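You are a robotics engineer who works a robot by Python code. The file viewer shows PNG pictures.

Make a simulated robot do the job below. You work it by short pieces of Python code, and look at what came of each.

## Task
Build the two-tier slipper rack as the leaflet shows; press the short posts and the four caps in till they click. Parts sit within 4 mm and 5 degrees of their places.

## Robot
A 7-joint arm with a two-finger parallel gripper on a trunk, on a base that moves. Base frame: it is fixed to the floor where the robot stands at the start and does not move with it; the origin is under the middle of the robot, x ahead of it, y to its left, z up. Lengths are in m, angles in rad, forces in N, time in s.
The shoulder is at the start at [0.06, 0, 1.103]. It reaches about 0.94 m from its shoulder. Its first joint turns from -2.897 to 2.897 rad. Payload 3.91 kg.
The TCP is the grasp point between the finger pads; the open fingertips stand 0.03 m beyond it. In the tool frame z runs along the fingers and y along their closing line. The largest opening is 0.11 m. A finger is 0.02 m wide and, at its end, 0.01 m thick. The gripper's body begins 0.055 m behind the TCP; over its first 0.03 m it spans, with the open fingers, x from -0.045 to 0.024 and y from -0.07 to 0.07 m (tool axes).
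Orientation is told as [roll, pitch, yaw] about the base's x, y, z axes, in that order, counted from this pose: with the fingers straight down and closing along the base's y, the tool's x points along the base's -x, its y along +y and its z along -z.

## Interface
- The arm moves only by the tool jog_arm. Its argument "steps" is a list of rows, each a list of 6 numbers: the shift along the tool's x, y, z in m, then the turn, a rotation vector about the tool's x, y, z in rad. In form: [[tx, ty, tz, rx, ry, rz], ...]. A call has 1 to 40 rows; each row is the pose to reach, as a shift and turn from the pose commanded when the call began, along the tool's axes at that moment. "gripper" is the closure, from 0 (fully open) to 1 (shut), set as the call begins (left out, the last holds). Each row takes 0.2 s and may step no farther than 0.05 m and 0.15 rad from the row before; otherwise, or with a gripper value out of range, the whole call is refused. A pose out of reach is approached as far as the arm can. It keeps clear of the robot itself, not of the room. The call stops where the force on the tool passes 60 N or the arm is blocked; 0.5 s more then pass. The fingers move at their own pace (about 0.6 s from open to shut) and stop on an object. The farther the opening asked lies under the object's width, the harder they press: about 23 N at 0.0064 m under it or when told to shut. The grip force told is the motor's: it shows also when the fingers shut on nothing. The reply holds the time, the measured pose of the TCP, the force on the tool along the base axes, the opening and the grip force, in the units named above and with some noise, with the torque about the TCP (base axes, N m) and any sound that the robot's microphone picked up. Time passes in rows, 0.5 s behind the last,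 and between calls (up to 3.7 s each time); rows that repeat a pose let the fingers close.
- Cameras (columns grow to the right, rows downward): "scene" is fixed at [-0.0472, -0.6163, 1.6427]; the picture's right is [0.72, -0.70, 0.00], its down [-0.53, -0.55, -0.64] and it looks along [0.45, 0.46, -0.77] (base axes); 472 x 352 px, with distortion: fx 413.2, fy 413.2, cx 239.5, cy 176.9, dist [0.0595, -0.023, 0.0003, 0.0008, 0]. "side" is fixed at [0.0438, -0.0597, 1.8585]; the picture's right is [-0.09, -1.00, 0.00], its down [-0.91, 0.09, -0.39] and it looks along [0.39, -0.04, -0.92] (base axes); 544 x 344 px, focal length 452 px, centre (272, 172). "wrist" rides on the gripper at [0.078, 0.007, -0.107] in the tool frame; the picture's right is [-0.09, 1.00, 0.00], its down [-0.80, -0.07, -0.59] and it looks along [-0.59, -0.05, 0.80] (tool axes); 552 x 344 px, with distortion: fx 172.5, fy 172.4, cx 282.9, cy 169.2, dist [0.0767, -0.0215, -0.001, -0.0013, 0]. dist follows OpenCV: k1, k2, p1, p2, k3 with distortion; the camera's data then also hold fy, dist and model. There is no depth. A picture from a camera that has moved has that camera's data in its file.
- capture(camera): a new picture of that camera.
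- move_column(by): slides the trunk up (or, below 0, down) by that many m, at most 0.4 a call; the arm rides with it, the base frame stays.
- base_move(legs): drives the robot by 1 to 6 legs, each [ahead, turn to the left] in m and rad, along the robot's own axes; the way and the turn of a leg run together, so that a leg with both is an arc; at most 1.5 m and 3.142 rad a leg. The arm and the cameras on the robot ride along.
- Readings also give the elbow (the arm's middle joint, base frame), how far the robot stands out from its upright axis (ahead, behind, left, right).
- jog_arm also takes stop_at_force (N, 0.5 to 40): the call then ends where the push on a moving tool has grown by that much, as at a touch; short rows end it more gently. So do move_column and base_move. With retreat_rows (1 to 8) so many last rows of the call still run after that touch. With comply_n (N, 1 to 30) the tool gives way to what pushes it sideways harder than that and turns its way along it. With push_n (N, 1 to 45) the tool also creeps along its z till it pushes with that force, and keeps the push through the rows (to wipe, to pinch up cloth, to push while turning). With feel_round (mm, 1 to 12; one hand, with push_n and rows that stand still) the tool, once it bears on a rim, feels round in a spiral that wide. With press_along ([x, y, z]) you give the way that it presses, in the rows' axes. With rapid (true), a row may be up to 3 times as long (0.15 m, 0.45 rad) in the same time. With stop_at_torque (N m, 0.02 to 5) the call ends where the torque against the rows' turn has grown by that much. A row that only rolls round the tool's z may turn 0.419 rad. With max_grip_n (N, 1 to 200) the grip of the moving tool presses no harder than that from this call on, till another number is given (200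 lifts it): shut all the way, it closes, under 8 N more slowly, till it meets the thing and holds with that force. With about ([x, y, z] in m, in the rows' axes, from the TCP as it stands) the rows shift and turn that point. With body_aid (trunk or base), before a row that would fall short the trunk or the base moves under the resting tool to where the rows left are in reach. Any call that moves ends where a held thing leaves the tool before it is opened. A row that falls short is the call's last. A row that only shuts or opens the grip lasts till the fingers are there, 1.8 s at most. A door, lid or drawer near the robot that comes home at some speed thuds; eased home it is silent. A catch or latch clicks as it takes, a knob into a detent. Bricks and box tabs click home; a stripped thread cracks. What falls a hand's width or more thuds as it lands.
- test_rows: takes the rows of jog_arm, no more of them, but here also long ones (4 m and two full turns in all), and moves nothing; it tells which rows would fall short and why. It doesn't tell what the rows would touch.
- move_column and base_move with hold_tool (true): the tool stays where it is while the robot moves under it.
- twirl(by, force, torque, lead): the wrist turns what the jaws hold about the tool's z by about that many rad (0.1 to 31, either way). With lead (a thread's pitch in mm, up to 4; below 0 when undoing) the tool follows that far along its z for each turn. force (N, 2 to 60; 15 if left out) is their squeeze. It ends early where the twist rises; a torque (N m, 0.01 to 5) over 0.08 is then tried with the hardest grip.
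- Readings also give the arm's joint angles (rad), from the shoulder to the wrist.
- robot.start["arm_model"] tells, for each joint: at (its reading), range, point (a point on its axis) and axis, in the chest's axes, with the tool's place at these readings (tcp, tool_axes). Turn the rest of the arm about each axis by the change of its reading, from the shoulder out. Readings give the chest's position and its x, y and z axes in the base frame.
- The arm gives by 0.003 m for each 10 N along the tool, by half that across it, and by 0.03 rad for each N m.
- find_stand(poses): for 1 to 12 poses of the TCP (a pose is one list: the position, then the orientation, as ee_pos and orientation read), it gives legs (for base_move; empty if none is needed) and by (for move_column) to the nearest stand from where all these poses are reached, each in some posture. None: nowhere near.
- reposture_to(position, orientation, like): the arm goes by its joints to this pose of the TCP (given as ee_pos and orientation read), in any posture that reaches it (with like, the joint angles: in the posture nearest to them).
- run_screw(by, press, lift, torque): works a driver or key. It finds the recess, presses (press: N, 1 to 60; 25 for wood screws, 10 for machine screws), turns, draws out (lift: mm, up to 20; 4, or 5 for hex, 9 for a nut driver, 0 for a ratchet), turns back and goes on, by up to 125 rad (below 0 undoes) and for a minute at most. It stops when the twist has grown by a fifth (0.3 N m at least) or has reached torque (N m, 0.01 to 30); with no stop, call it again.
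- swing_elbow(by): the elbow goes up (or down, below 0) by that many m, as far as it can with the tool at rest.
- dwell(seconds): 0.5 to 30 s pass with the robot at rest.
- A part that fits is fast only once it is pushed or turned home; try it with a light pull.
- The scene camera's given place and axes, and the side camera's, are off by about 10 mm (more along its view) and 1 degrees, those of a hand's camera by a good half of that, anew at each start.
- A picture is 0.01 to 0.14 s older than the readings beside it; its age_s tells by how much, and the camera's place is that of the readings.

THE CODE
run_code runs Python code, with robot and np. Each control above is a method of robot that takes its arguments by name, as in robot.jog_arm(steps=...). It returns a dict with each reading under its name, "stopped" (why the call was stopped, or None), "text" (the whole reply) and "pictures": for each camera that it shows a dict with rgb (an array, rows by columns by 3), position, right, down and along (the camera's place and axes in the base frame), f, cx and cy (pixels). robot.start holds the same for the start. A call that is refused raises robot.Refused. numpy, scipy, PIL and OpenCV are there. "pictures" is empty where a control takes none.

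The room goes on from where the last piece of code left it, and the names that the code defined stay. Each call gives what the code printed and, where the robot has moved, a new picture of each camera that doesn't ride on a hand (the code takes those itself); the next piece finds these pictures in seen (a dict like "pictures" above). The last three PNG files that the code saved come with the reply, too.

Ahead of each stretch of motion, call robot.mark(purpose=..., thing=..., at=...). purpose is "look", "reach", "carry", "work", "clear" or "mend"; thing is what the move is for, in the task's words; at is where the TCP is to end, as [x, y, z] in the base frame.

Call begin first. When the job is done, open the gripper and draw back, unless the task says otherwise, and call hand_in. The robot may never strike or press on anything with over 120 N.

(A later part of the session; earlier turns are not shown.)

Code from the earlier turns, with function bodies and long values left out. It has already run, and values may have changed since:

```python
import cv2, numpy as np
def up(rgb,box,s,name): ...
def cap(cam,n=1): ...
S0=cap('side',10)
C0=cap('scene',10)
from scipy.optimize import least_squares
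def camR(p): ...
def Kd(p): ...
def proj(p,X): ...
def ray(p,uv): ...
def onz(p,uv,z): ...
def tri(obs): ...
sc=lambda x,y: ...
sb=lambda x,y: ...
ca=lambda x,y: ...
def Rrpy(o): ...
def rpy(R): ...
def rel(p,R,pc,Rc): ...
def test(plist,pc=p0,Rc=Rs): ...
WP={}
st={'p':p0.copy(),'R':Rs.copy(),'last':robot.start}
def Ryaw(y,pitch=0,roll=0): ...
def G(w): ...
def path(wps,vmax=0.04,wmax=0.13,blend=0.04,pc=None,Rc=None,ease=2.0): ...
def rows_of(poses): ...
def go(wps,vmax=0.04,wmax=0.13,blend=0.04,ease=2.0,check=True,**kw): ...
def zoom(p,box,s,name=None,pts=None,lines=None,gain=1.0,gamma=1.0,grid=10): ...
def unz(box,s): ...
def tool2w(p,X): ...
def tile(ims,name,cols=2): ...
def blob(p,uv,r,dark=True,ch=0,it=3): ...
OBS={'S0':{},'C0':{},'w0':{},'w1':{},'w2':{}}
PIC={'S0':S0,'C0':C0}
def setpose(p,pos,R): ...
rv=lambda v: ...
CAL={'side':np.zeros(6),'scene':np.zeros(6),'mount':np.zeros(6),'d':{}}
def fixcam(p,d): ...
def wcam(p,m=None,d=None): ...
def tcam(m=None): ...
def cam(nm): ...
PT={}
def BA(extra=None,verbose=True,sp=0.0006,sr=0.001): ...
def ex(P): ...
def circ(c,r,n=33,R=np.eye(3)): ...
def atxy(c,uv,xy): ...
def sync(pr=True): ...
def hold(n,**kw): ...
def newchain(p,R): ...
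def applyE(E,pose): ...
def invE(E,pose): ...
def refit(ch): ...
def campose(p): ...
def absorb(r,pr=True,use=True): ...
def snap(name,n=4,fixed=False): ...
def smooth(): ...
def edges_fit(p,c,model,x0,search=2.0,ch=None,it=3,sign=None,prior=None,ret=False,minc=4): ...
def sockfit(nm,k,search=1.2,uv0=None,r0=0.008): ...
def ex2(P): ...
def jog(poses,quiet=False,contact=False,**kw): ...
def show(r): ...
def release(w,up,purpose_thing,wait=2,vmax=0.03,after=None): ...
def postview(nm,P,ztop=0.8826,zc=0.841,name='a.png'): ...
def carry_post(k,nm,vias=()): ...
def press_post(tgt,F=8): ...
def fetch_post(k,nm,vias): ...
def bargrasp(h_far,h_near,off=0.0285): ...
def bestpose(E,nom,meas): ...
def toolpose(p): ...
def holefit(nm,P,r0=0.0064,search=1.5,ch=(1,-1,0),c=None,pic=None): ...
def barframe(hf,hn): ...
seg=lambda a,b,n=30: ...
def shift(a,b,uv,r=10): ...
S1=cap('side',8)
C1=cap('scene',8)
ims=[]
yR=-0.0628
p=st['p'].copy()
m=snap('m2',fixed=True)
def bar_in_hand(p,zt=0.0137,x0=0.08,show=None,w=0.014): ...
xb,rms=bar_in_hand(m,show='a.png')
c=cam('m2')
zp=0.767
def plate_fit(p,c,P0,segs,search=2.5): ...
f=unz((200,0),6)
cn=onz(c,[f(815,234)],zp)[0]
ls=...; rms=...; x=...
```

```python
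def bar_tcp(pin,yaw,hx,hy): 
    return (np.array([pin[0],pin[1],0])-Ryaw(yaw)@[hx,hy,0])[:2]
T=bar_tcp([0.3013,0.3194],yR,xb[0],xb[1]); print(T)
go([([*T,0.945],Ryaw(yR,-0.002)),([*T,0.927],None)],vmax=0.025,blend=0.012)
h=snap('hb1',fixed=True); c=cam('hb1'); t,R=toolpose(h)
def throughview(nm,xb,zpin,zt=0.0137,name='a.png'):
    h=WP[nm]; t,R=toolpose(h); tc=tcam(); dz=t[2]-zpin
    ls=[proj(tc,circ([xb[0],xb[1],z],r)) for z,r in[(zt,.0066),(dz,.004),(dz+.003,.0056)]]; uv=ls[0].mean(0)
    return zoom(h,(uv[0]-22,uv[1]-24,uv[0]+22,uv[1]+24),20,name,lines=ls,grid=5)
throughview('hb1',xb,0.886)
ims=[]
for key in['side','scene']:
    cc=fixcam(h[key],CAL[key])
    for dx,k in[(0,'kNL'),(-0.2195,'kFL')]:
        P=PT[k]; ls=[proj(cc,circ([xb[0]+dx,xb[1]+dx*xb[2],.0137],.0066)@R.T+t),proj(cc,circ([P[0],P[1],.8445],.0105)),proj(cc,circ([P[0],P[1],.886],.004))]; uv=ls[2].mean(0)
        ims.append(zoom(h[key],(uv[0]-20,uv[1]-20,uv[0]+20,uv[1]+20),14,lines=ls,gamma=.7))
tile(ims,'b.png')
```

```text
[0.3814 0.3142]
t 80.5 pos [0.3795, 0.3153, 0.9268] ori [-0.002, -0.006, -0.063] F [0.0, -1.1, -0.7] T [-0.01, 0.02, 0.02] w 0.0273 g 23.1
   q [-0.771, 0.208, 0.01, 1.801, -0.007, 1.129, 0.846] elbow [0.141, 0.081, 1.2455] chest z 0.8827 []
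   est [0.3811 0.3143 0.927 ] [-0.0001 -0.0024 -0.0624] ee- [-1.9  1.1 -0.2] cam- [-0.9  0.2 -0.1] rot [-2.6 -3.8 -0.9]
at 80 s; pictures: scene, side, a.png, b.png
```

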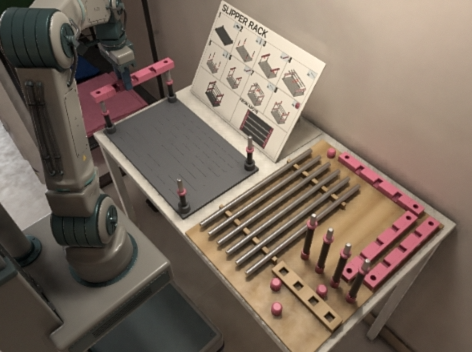

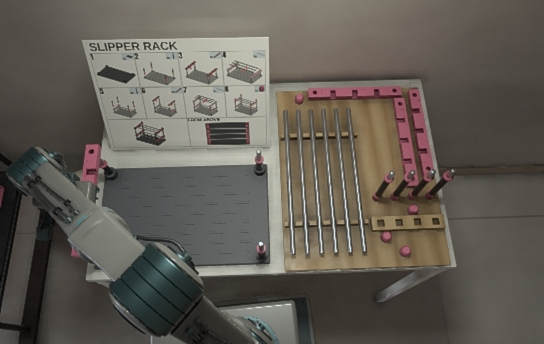

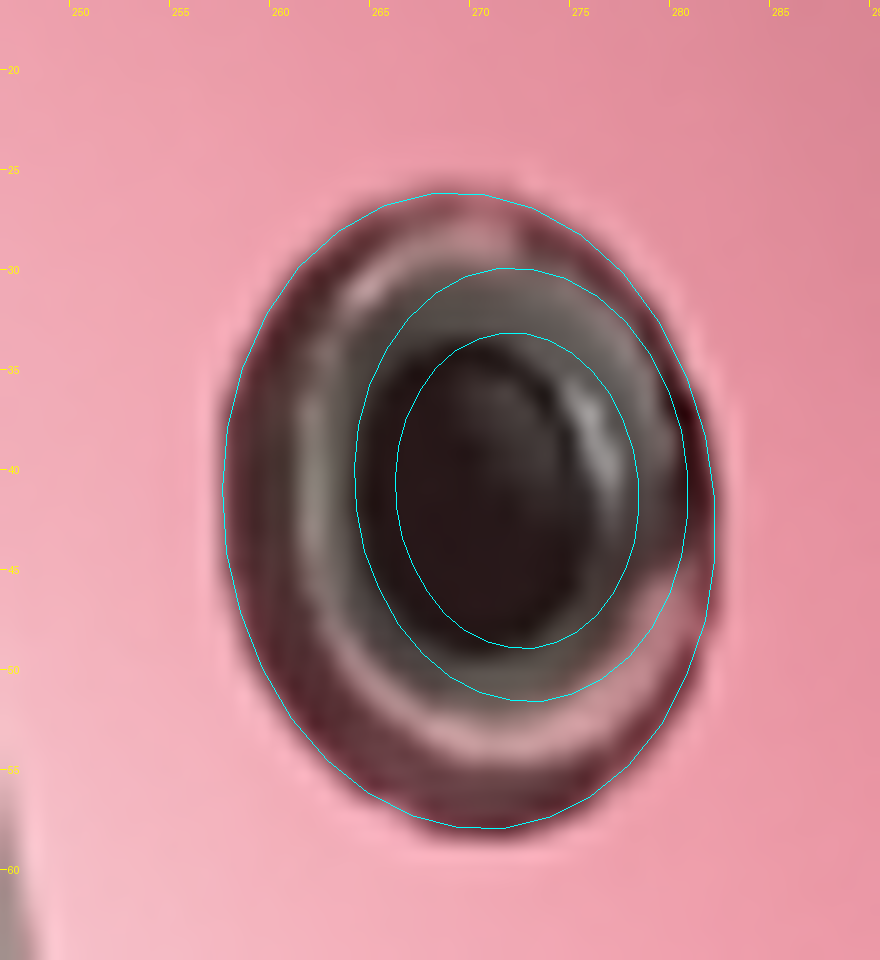

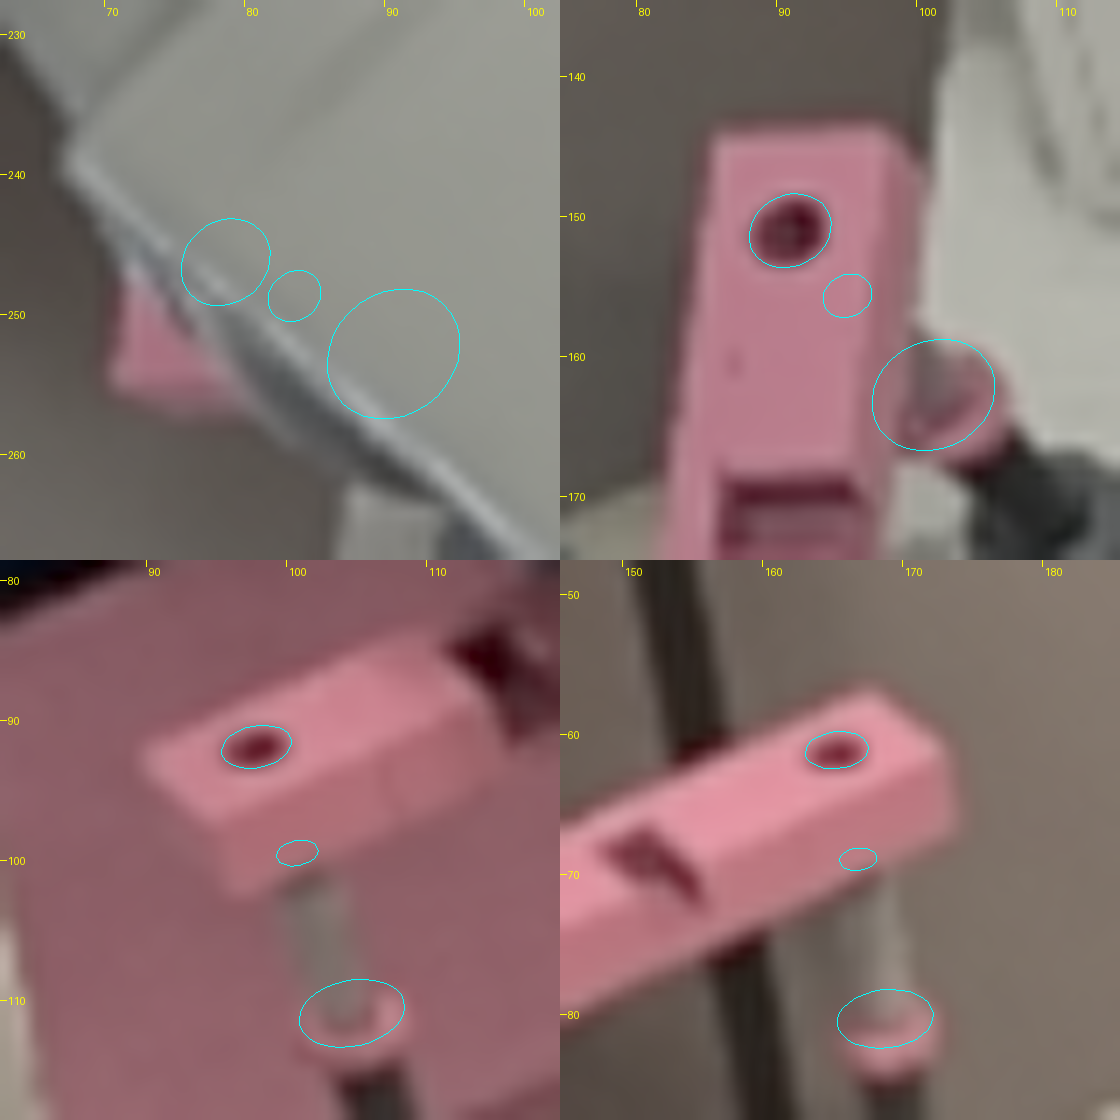

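```python
T2=st['p'][:2]+[0.0001,-0.0010]
R_=Ryaw(yR+0.001,-0.001)
ps=[(np.array([*T2,z]),R_) for z in [0.924,0.920]+list(np.arange(0.915,0.874,-0.005))]
r=jog(ps,stop_at_force=3.0)
h=snap('hb2',fixed=True); throughview('hb2',xb,0.886)
zoom(h['scene'],(85,50,190,140),10,'b.png',gamma=.8)
```

```text
t 83.4 pos [0.3794, 0.3146, 0.879] ori [-0.002, -0.004, -0.063] F [0.0, 0.1, 0.3] T [0.02, 0.07, -0.02] w 0.0273 g 23.0
   q [-0.766, 0.255, 0.014, 1.885, -0.007, 1.0, 0.846] elbow [0.1539, 0.0936, 1.2384] chest z 0.8827 ["stopped in row 11: the force on the tool changed by as much as was asked; the commanded pose now lies on the row's line, as far along as the tool got"]
   est [0.3812 0.3133 0.8792] [ 0.     -0.001  -0.0618] ee- [-1.8  1.3 -0.2] cam- [0.5 0.7 0.2] rot [-1.5 -2.8 -1.6]
at 83 s; pictures: scene, side, a.png, b.png
```

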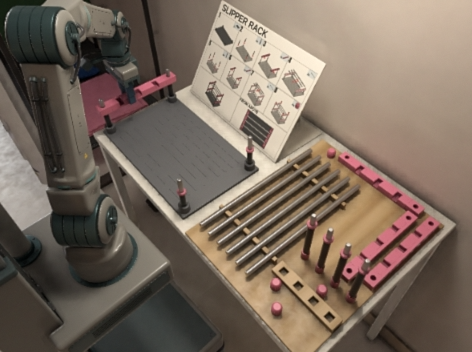

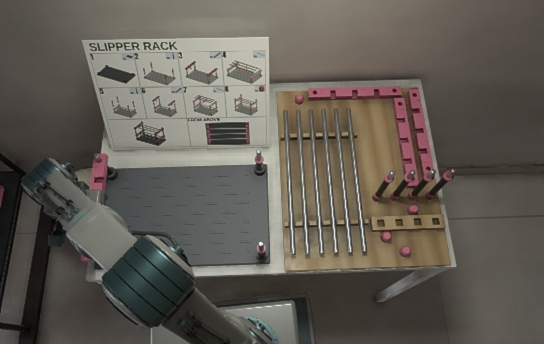

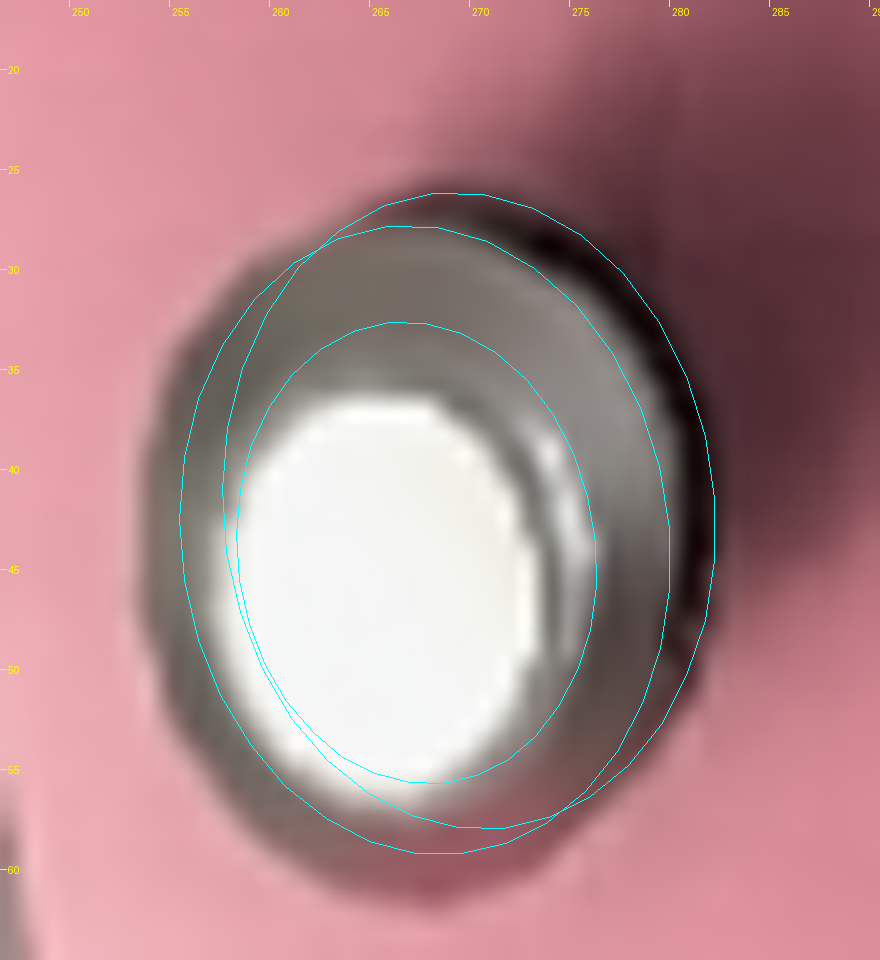

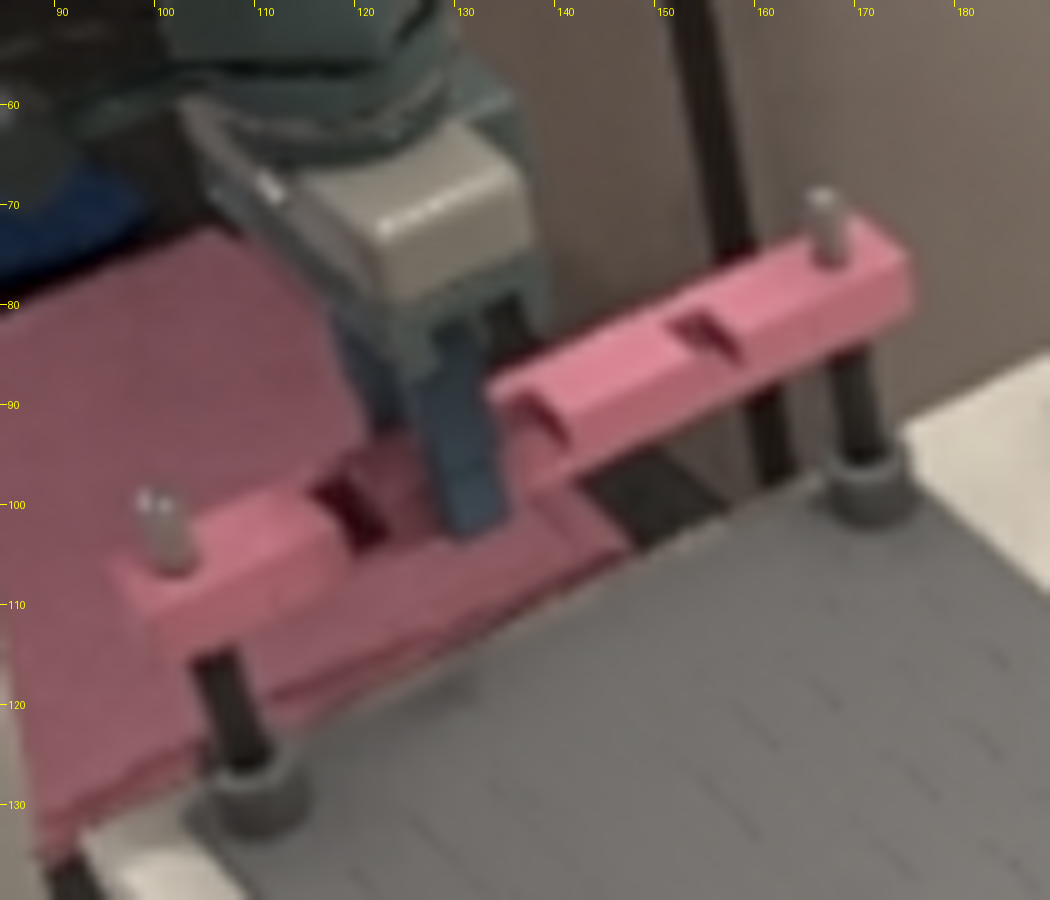

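```python
release(0.035,0.06,'side bar'); snap('a_b1',fixed=True)
gC,yC=bargrasp(PT['C1'],PT['C2'],0.028); print(gC,yC)
robot.mark(purpose='reach',thing='side bar',at=[*gC,0.7995])
go([([gC[0],gC[1]+0.07,0.965],Ryaw(yC)),([*gC,0.95],None),([*gC,0.89],None)],blend=[0.06,0.025],vmax=0.042,ease=3)
b=snap('b4',fixed=True); c=cam('b4'); ls=[]; OBS['b4']={}; M={}
for k in ['C1','C2','D2']:
    x,rms,uv=holefit('b4',PT[k],ch=(1,0,0),search=2); print(k,x,round(rms,2),uv,PT[k]); OBS['b4'][k]=(*uv,.2); ls.append(proj(c,circ([x[0],x[1],PT[k][2]],x[2]))); M[k]=np.array([x[0],x[1],PT[k][2]])
print(bargrasp(M['C1'],M['C2'],0.028),toolpose(b)[0],rpy(toolpose(b)[1]))
zoom(b,(180,0,400,225),6,'a.png',lines=ls)
```

```text
t 85.2 pos [0.3792, 0.3136, 0.9391] ori [-0.002, -0.004, -0.063] F [0.5, -0.1, -0.4] T [0.0, -0.03, 0.0] w 0.0356 g 0.1
   q [-0.761, 0.195, 0.019, 1.782, -0.007, 1.162, 0.845] elbow [0.1385, 0.0766, 1.2479] chest z 0.8827 []
   est [0.3809 0.3134 0.9391] [-0.0002 -0.0013 -0.0617] ee- [-2.   0.3 -0.1] cam- [-0.8  0.1 -0.5] rot [-1.7 -2.9 -1.1]
[ 0.5108 -0.4626] -0.06381093059091515
t 90.4 pos [0.5124, -0.4634, 0.8896] ori [-0.002, -0.004, -0.063] F [0.4, 0.5, 0.5] T [0.02, 0.02, -0.03] w 0.0356 g 0.1
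   q [0.572, 0.822, -0.489, 0.986, 0.36, 1.405, -0.918] elbow [0.2996, -0.1791, 1.1167] chest z 0.8829 []
   est [ 0.5112 -0.4628  0.8898] [ 0.0002 -0.0003 -0.0633] ee- [ 1.6 -0.8 -0.4] cam- [ 0.5  0.  -0.5] rot [-0.8 -3.5  0.9]
C1 [ 0.6494 -0.4724  0.0064] 0.1 [289.7719 198.4556] [ 0.6484 -0.4714  0.7855]
C2 [ 0.4301 -0.4582  0.0066] 0.29 [274.7709  36.3676] [ 0.4291 -0.4574  0.7854]
D2 [ 0.4536 -0.5048  0.0067] 0.16 [235.0481  73.8832] [ 0.4528 -0.5039  0.7854]
(array([ 0.5118, -0.4635]), np.float64(-0.06464123690859552)) [ 0.5119 -0.463   0.8897] [-0.0006 -0.0035 -0.0629]
at 90 s; pictures: scene, side, a.png
```

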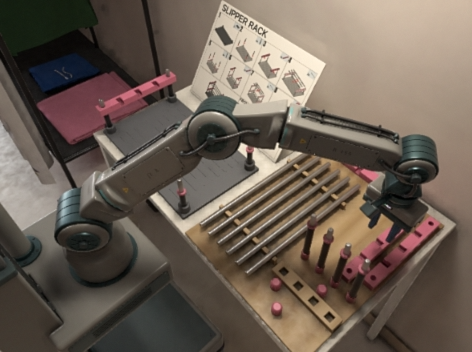

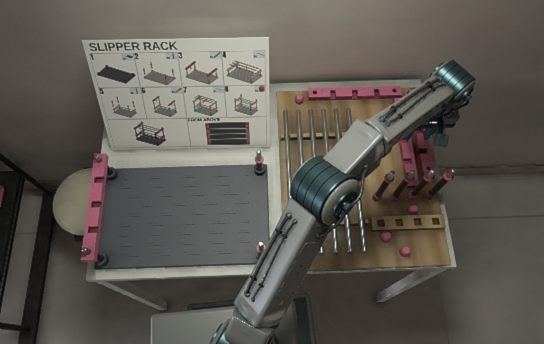

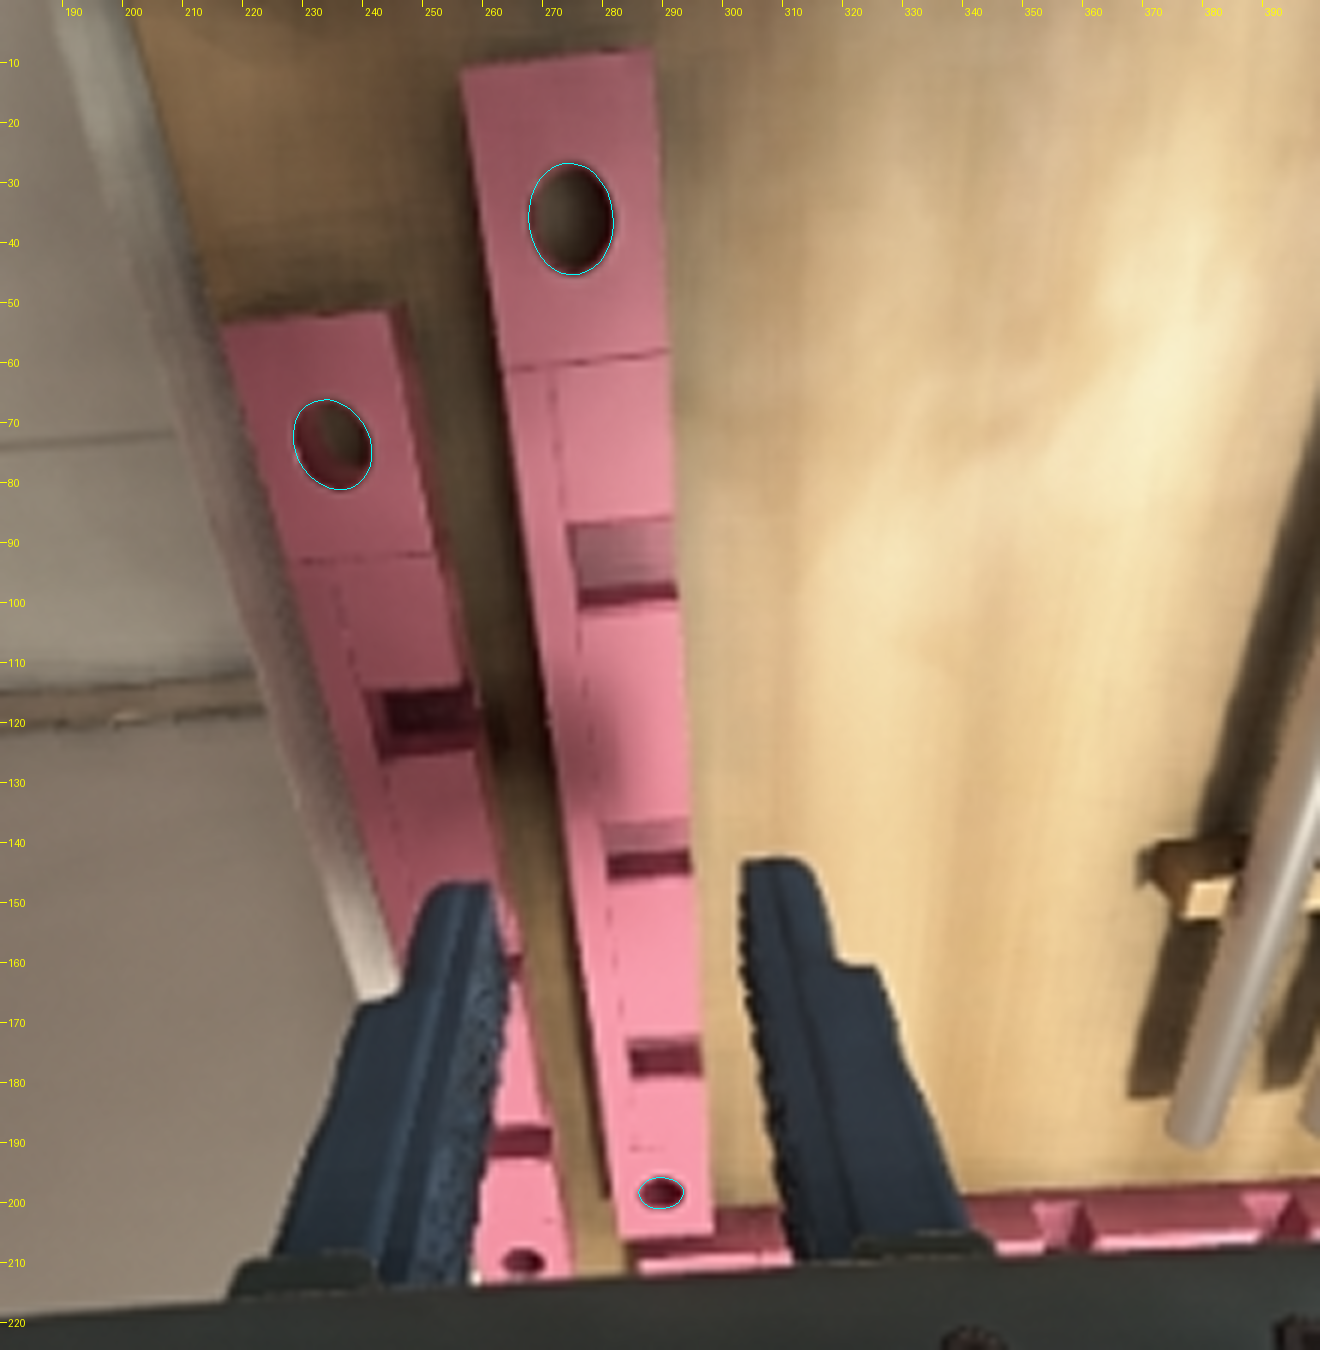

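```python
g=st['p'][:2]+[0,-0.0004]
r=go([([*g,0.7995],Ryaw(yC-0.001))],vmax=0.022,ease=2.5)
assert r['stopped'] is None and np.linalg.norm(r['wrist_force'])<3
r=hold(1,gripper=1.0,contact=True)
b=snap('b5'); xb,rms=bar_in_hand(b,zt=toolpose(b)[0][2]-0.7855,x0=0.0818,show='b.png'); print('bar in hand',xb,rms,toolpose(b)[0])
assert 0.025<r['width']<0.029
T=bar_tcp([0.2772,-0.0600],yR,xb[0],xb[1]); print(T)
robot.mark(purpose='carry',thing='side bar',at=[*T,0.879])
p=st['p'].copy()
go([([p[0],p[1],0.985],None),([0.47,-0.33,0.985],None),([*T,0.965],Ryaw(yR)),([*T,0.927],None)],blend=[0.03,0.06,0.03],vmax=0.038,ease=3)
h=snap('hb3',fixed=True); xb,rms=bar_in_hand(h,x0=xb[0]); print('bar in hand',xb,rms,toolpose(h)[0],rpy(toolpose(h)[1]))
throughview('hb3',xb,0.886)
```

```text
t 92.2 pos [0.5111, -0.4627, 0.7984] ori [-0.002, -0.004, -0.063] F [0.0, -0.4, -0.1] T [-0.01, -0.02, 0.01] w 0.0356 g 0.1
   q [0.55, 0.89, -0.49, 1.131, 0.405, 1.21, -0.96] elbow [0.3206, -0.1776, 1.0958] chest z 0.8816 []
   est [ 0.5115 -0.4631  0.7993] [ 0.0003 -0.0005 -0.0643] ee- [-0.1  0.5 -1.1] cam- [ 1.8  0.5 -1.3] rot [-1.2 -3.5  1.1]
t 92.7 pos [0.5112, -0.4627, 0.7982] ori [-0.002, -0.004, -0.063] F [-0.4, 0.1, 0.6] T [-0.03, -0.06, 0.03] w 0.0274 g 22.6
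   q [0.55, 0.89, -0.489, 1.131, 0.405, 1.21, -0.96] elbow [0.3226, -0.1823, 1.0937] chest z 0.8816 ['mean force: [0.0, 0.26, -0.08]']
   est [ 0.5115 -0.4631  0.7993] [ 0.0003 -0.0005 -0.0643] ee- [-0.3  0.4 -1.1] cam- [ 1.6  0.5 -1.3] rot [-1.3 -3.1  0.7]
bar in hand [ 0.0825 -0.0002 -0.002   0.014   0.0064] 0.28081445437130315 [ 0.5121 -0.463   0.7987]
[ 0.3596 -0.0649]
t 97.2 pos [0.3594, -0.0648, 0.927] ori [0.0, -0.004, -0.062] F [0.2, -0.8, -1.1] T [-0.01, 0.0, 0.03] w 0.0274 g 22.9
   q [-0.131, -0.161, -0.309, 2.215, -0.054, 1.079, -0.084] elbow [0.0372, -0.0161, 1.2634] chest z 0.8821 []
   est [ 0.3596 -0.0648  0.9269] [ 0.0002 -0.0005 -0.0627] ee- [-0.2  0.1  0. ] cam- [ 0.3  0.9 -0.2] rot [ 0.3 -3.1 -0.2]
bar in hand [ 0.0826 -0.0002  0.0003  0.014   0.0066] 0.2447793154459706 [ 0.3599 -0.0646  0.9269] [ 0.0005 -0.003  -0.063 ]
at 97 s; pictures: scene, side, b.png, a.png
```

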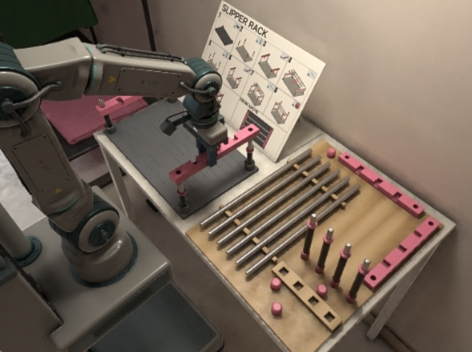

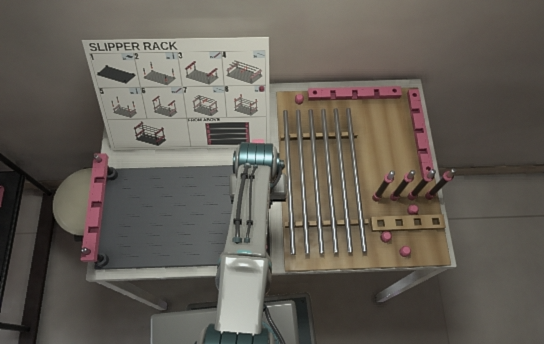

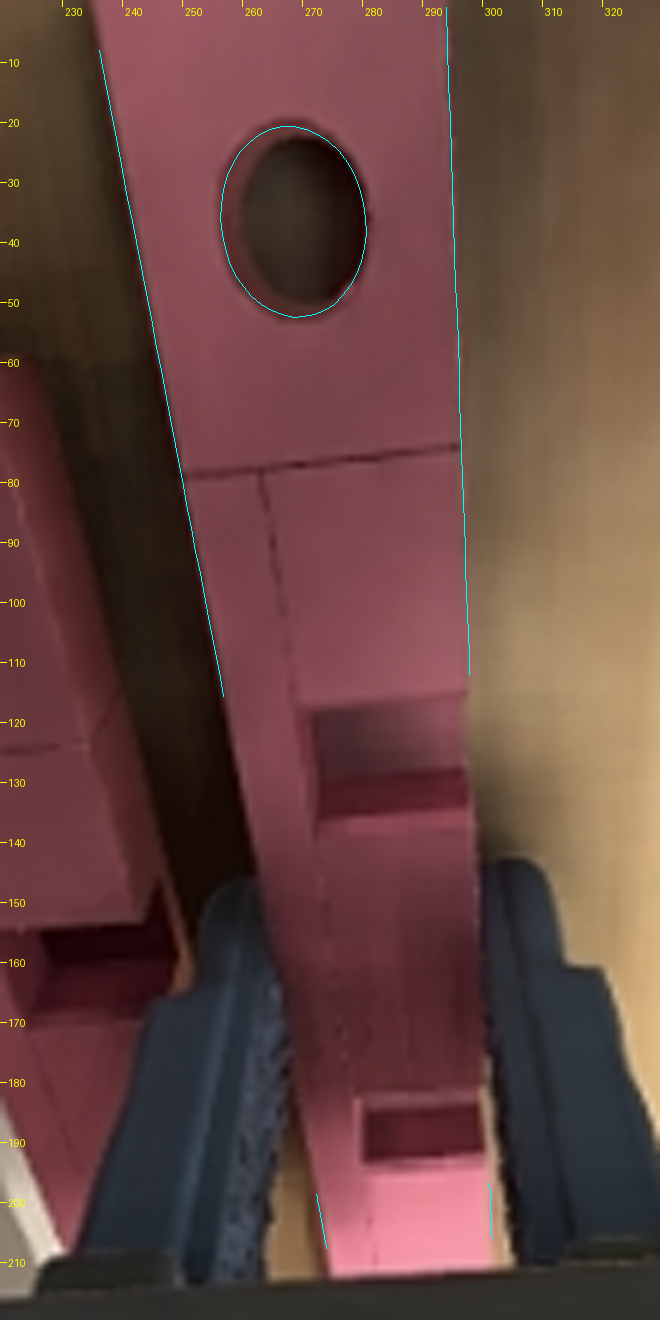

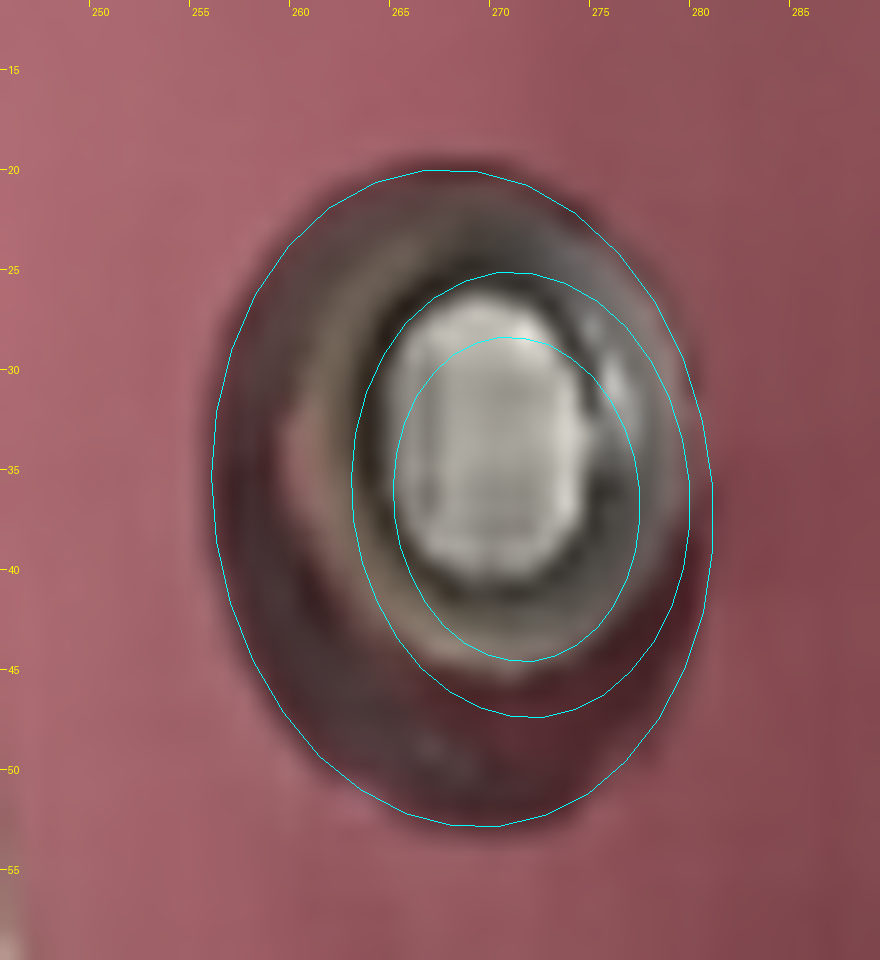

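```python
def pin_offset(nm,uv,xb,zpin):
    t,R=toolpose(WP[nm]); P=onz(cam(nm),[uv],zpin)[0]; H=t+R@[xb[0],xb[1],0.03]
    return P,(P-H)[:2]
P,d=pin_offset('hb3',(269.8,33.4),xb,0.886); print(P,d)
t,R=toolpose(h); far=t+R@[xb[0]-.2195,xb[1],0.03]; print('far hole now',far,'after',far[:2]+d)
print('FR pin from a_g4',onz(cam('a_g4'),[(282.7,143.6)],0.886),'NR pin from a_4',onz(cam('a_4'),[(283.6,142.6)],0.886))
cc=fixcam(h['scene'],CAL['scene']); ims=[]
for dx,Pp in[(0,P),(-0.2195,np.array([*(far[:2]+d),0]))]:
    ls=[proj(cc,circ([xb[0]+dx,xb[1],.0137],.0066)@R.T+t),proj(cc,circ([Pp[0],Pp[1],.8445],.0105)),proj(cc,circ([Pp[0],Pp[1],.886],.004))]; uv=ls[2].mean(0)
    ims.append(zoom(h['scene'],(uv[0]-20,uv[1]-20,uv[0]+20,uv[1]+24),16,lines=ls,gamma=.7))
tile(ims,'b.png')
```

```text
[ 0.2759 -0.0602  0.886 ] [-0.0017 -0.0007]
far hole now [ 0.4966 -0.0734  0.8973] after [ 0.4949 -0.0741]
FR pin from a_g4 [[ 0.4971 -0.0746  0.886 ]] NR pin from a_4 [[ 0.2777 -0.0604  0.886 ]]
at 97 s; pictures: b.png
```

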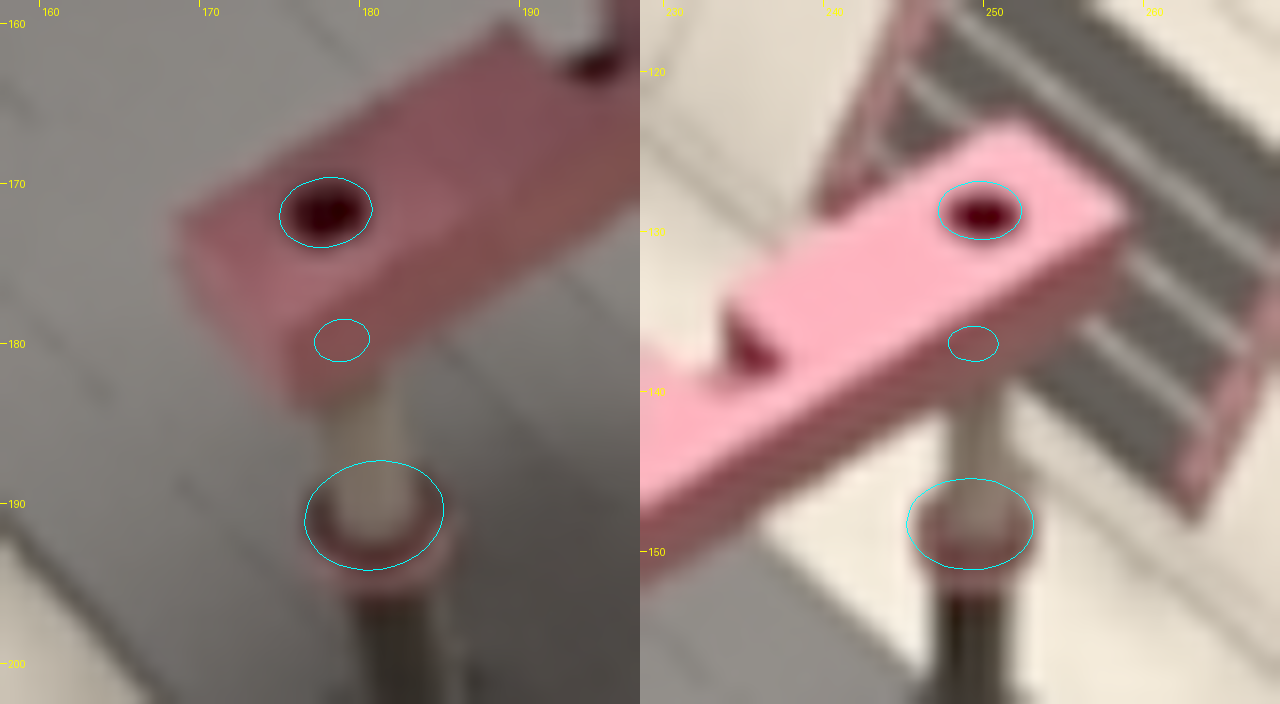

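```python
T2=st['p'][:2]+[-0.0014,-0.0008]
R_=Ryaw(yR-0.0005)
ps=[(np.array([*T2,z]),R_) for z in [0.924,0.920]+list(np.arange(0.915,0.874,-0.005))]
r=jog(ps,stop_at_force=3.0)
h=snap('hb4',fixed=True)
zoom(h['scene'],(160,115,275,220),9,'b.png',gamma=.8)
```

```text
t 100.2 pos [0.3583, -0.0658, 0.8775] ori [0.0, -0.005, -0.062] F [0.3, 0.3, 0.6] T [-0.02, 0.01, -0.03] w 0.0274 g 23.2
   q [-0.124, -0.101, -0.321, 2.313, -0.038, 0.922, -0.108] elbow [0.0599, -0.0111, 1.2637] chest z 0.8821 ["stopped in row 11: the force on the tool changed by as much as was asked; the commanded pose now lies on the row's line, as far along as the tool got"]
   est [ 0.3582 -0.0656  0.8782] [ 0.      0.     -0.0633] ee- [ 0.1 -0.2 -0.7] cam- [-0.1  0.3  0.7] rot [ 0.2 -4.1  1.1]
at 100 s; pictures: scene, side, b.png
```

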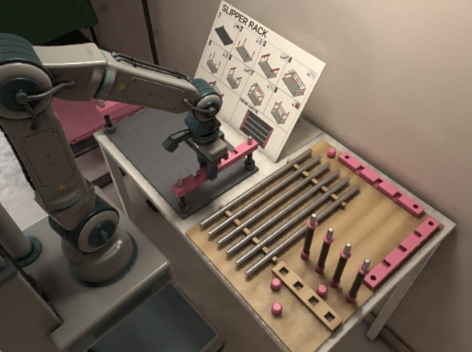

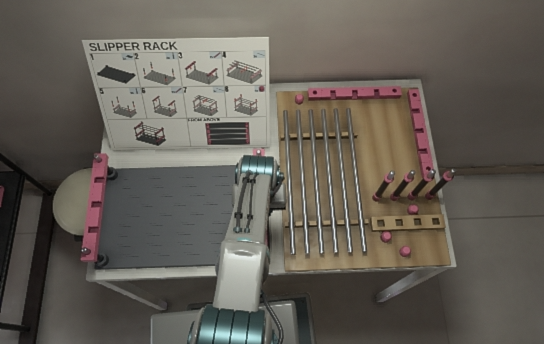

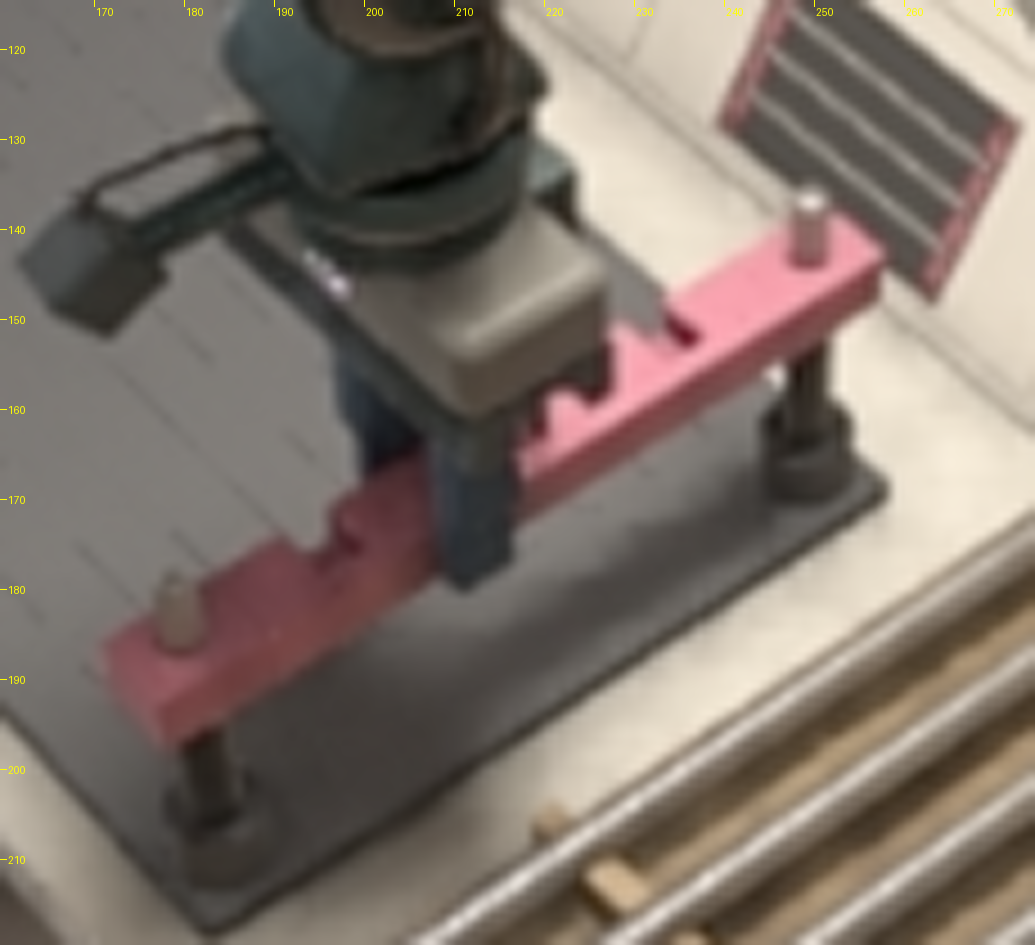

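```python
smooth(); BA(ex2,verbose=False,sp=.0004,sr=.001)
for k in['rod1n','rod1f','rod6n','rod6f']: print(k,PT[k])
ROD={}
for i in range(6):
    ROD[i]=[PT['rod1n']+(PT['rod6n']-PT['rod1n'])*i/5,PT['rod1f']+(PT['rod6f']-PT['rod1f'])*i/5]
    for e in ROD[i]: e[2]=0.786
def rodlines(c,a,b,r=0.006,ends=True):
    a=np.array(a);b=np.array(b); d=(b-a)/np.linalg.norm(b-a); n=np.cross(d,a-c['position']); n/=np.linalg.norm(n)
    ls=[proj(c,seg(a+s*r*n,b+s*r*n,40)) for s in(-1,1)]
    e1=np.cross([0,0,1],d); e1/=np.linalg.norm(e1); Rr=np.c_[e1,np.cross(d,e1),d]
    if ends: ls+=[proj(c,circ(p,r,R=Rr)) for p in(a,b)]
    return ls
def rodview(nm,box,s,name=None,idx=range(6),**k):
    c=cam(nm); ls=sum([rodlines(c,*ROD[i]) for i in idx],[]); return zoom(WP.get(nm) or PIC[nm],box,s,name,lines=ls,**k)
tile([rodview('w2',(300,50,470,100),9),rodview('m1',(0,5,120,55),9),rodview('b1',(295,170,430,212),9)],'a.png',1)
tile([rodview('S0',(280,240,375,265),15),rodview('S0',(275,100,370,125),15),rodview('w1',(295,42,390,67),15),rodview('w1',(285,165,380,190),15)],'b.png',1)
tile([rodview('C0',(192,212,256,282),12),rodview('C0',(300,140,370,195),12)],'c.png',2)
```

```text
cost 43.543984879441325 n 379 - 189
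side [ 0.0028  0.0016 -0.0077 -0.0034  0.0161 -0.0037] 
scene [-0.0002  0.008  -0.0086  0.005   0.0029  0.0037] 
mount [ 0.0053  0.      0.0033  0.0018 -0.0093  0.0026] sd [0.0003 0.0003 0.0005 0.0013 0.0013 0.0009]
rod1n [ 0.2692 -0.1342  0.7871]
rod1f [ 0.6566 -0.1587  0.7867]
rod6n [ 0.2589 -0.304   0.7879]
rod6f [ 0.6461 -0.3292  0.7868]
at 100 s; pictures: a.png, b.png, c.png
```

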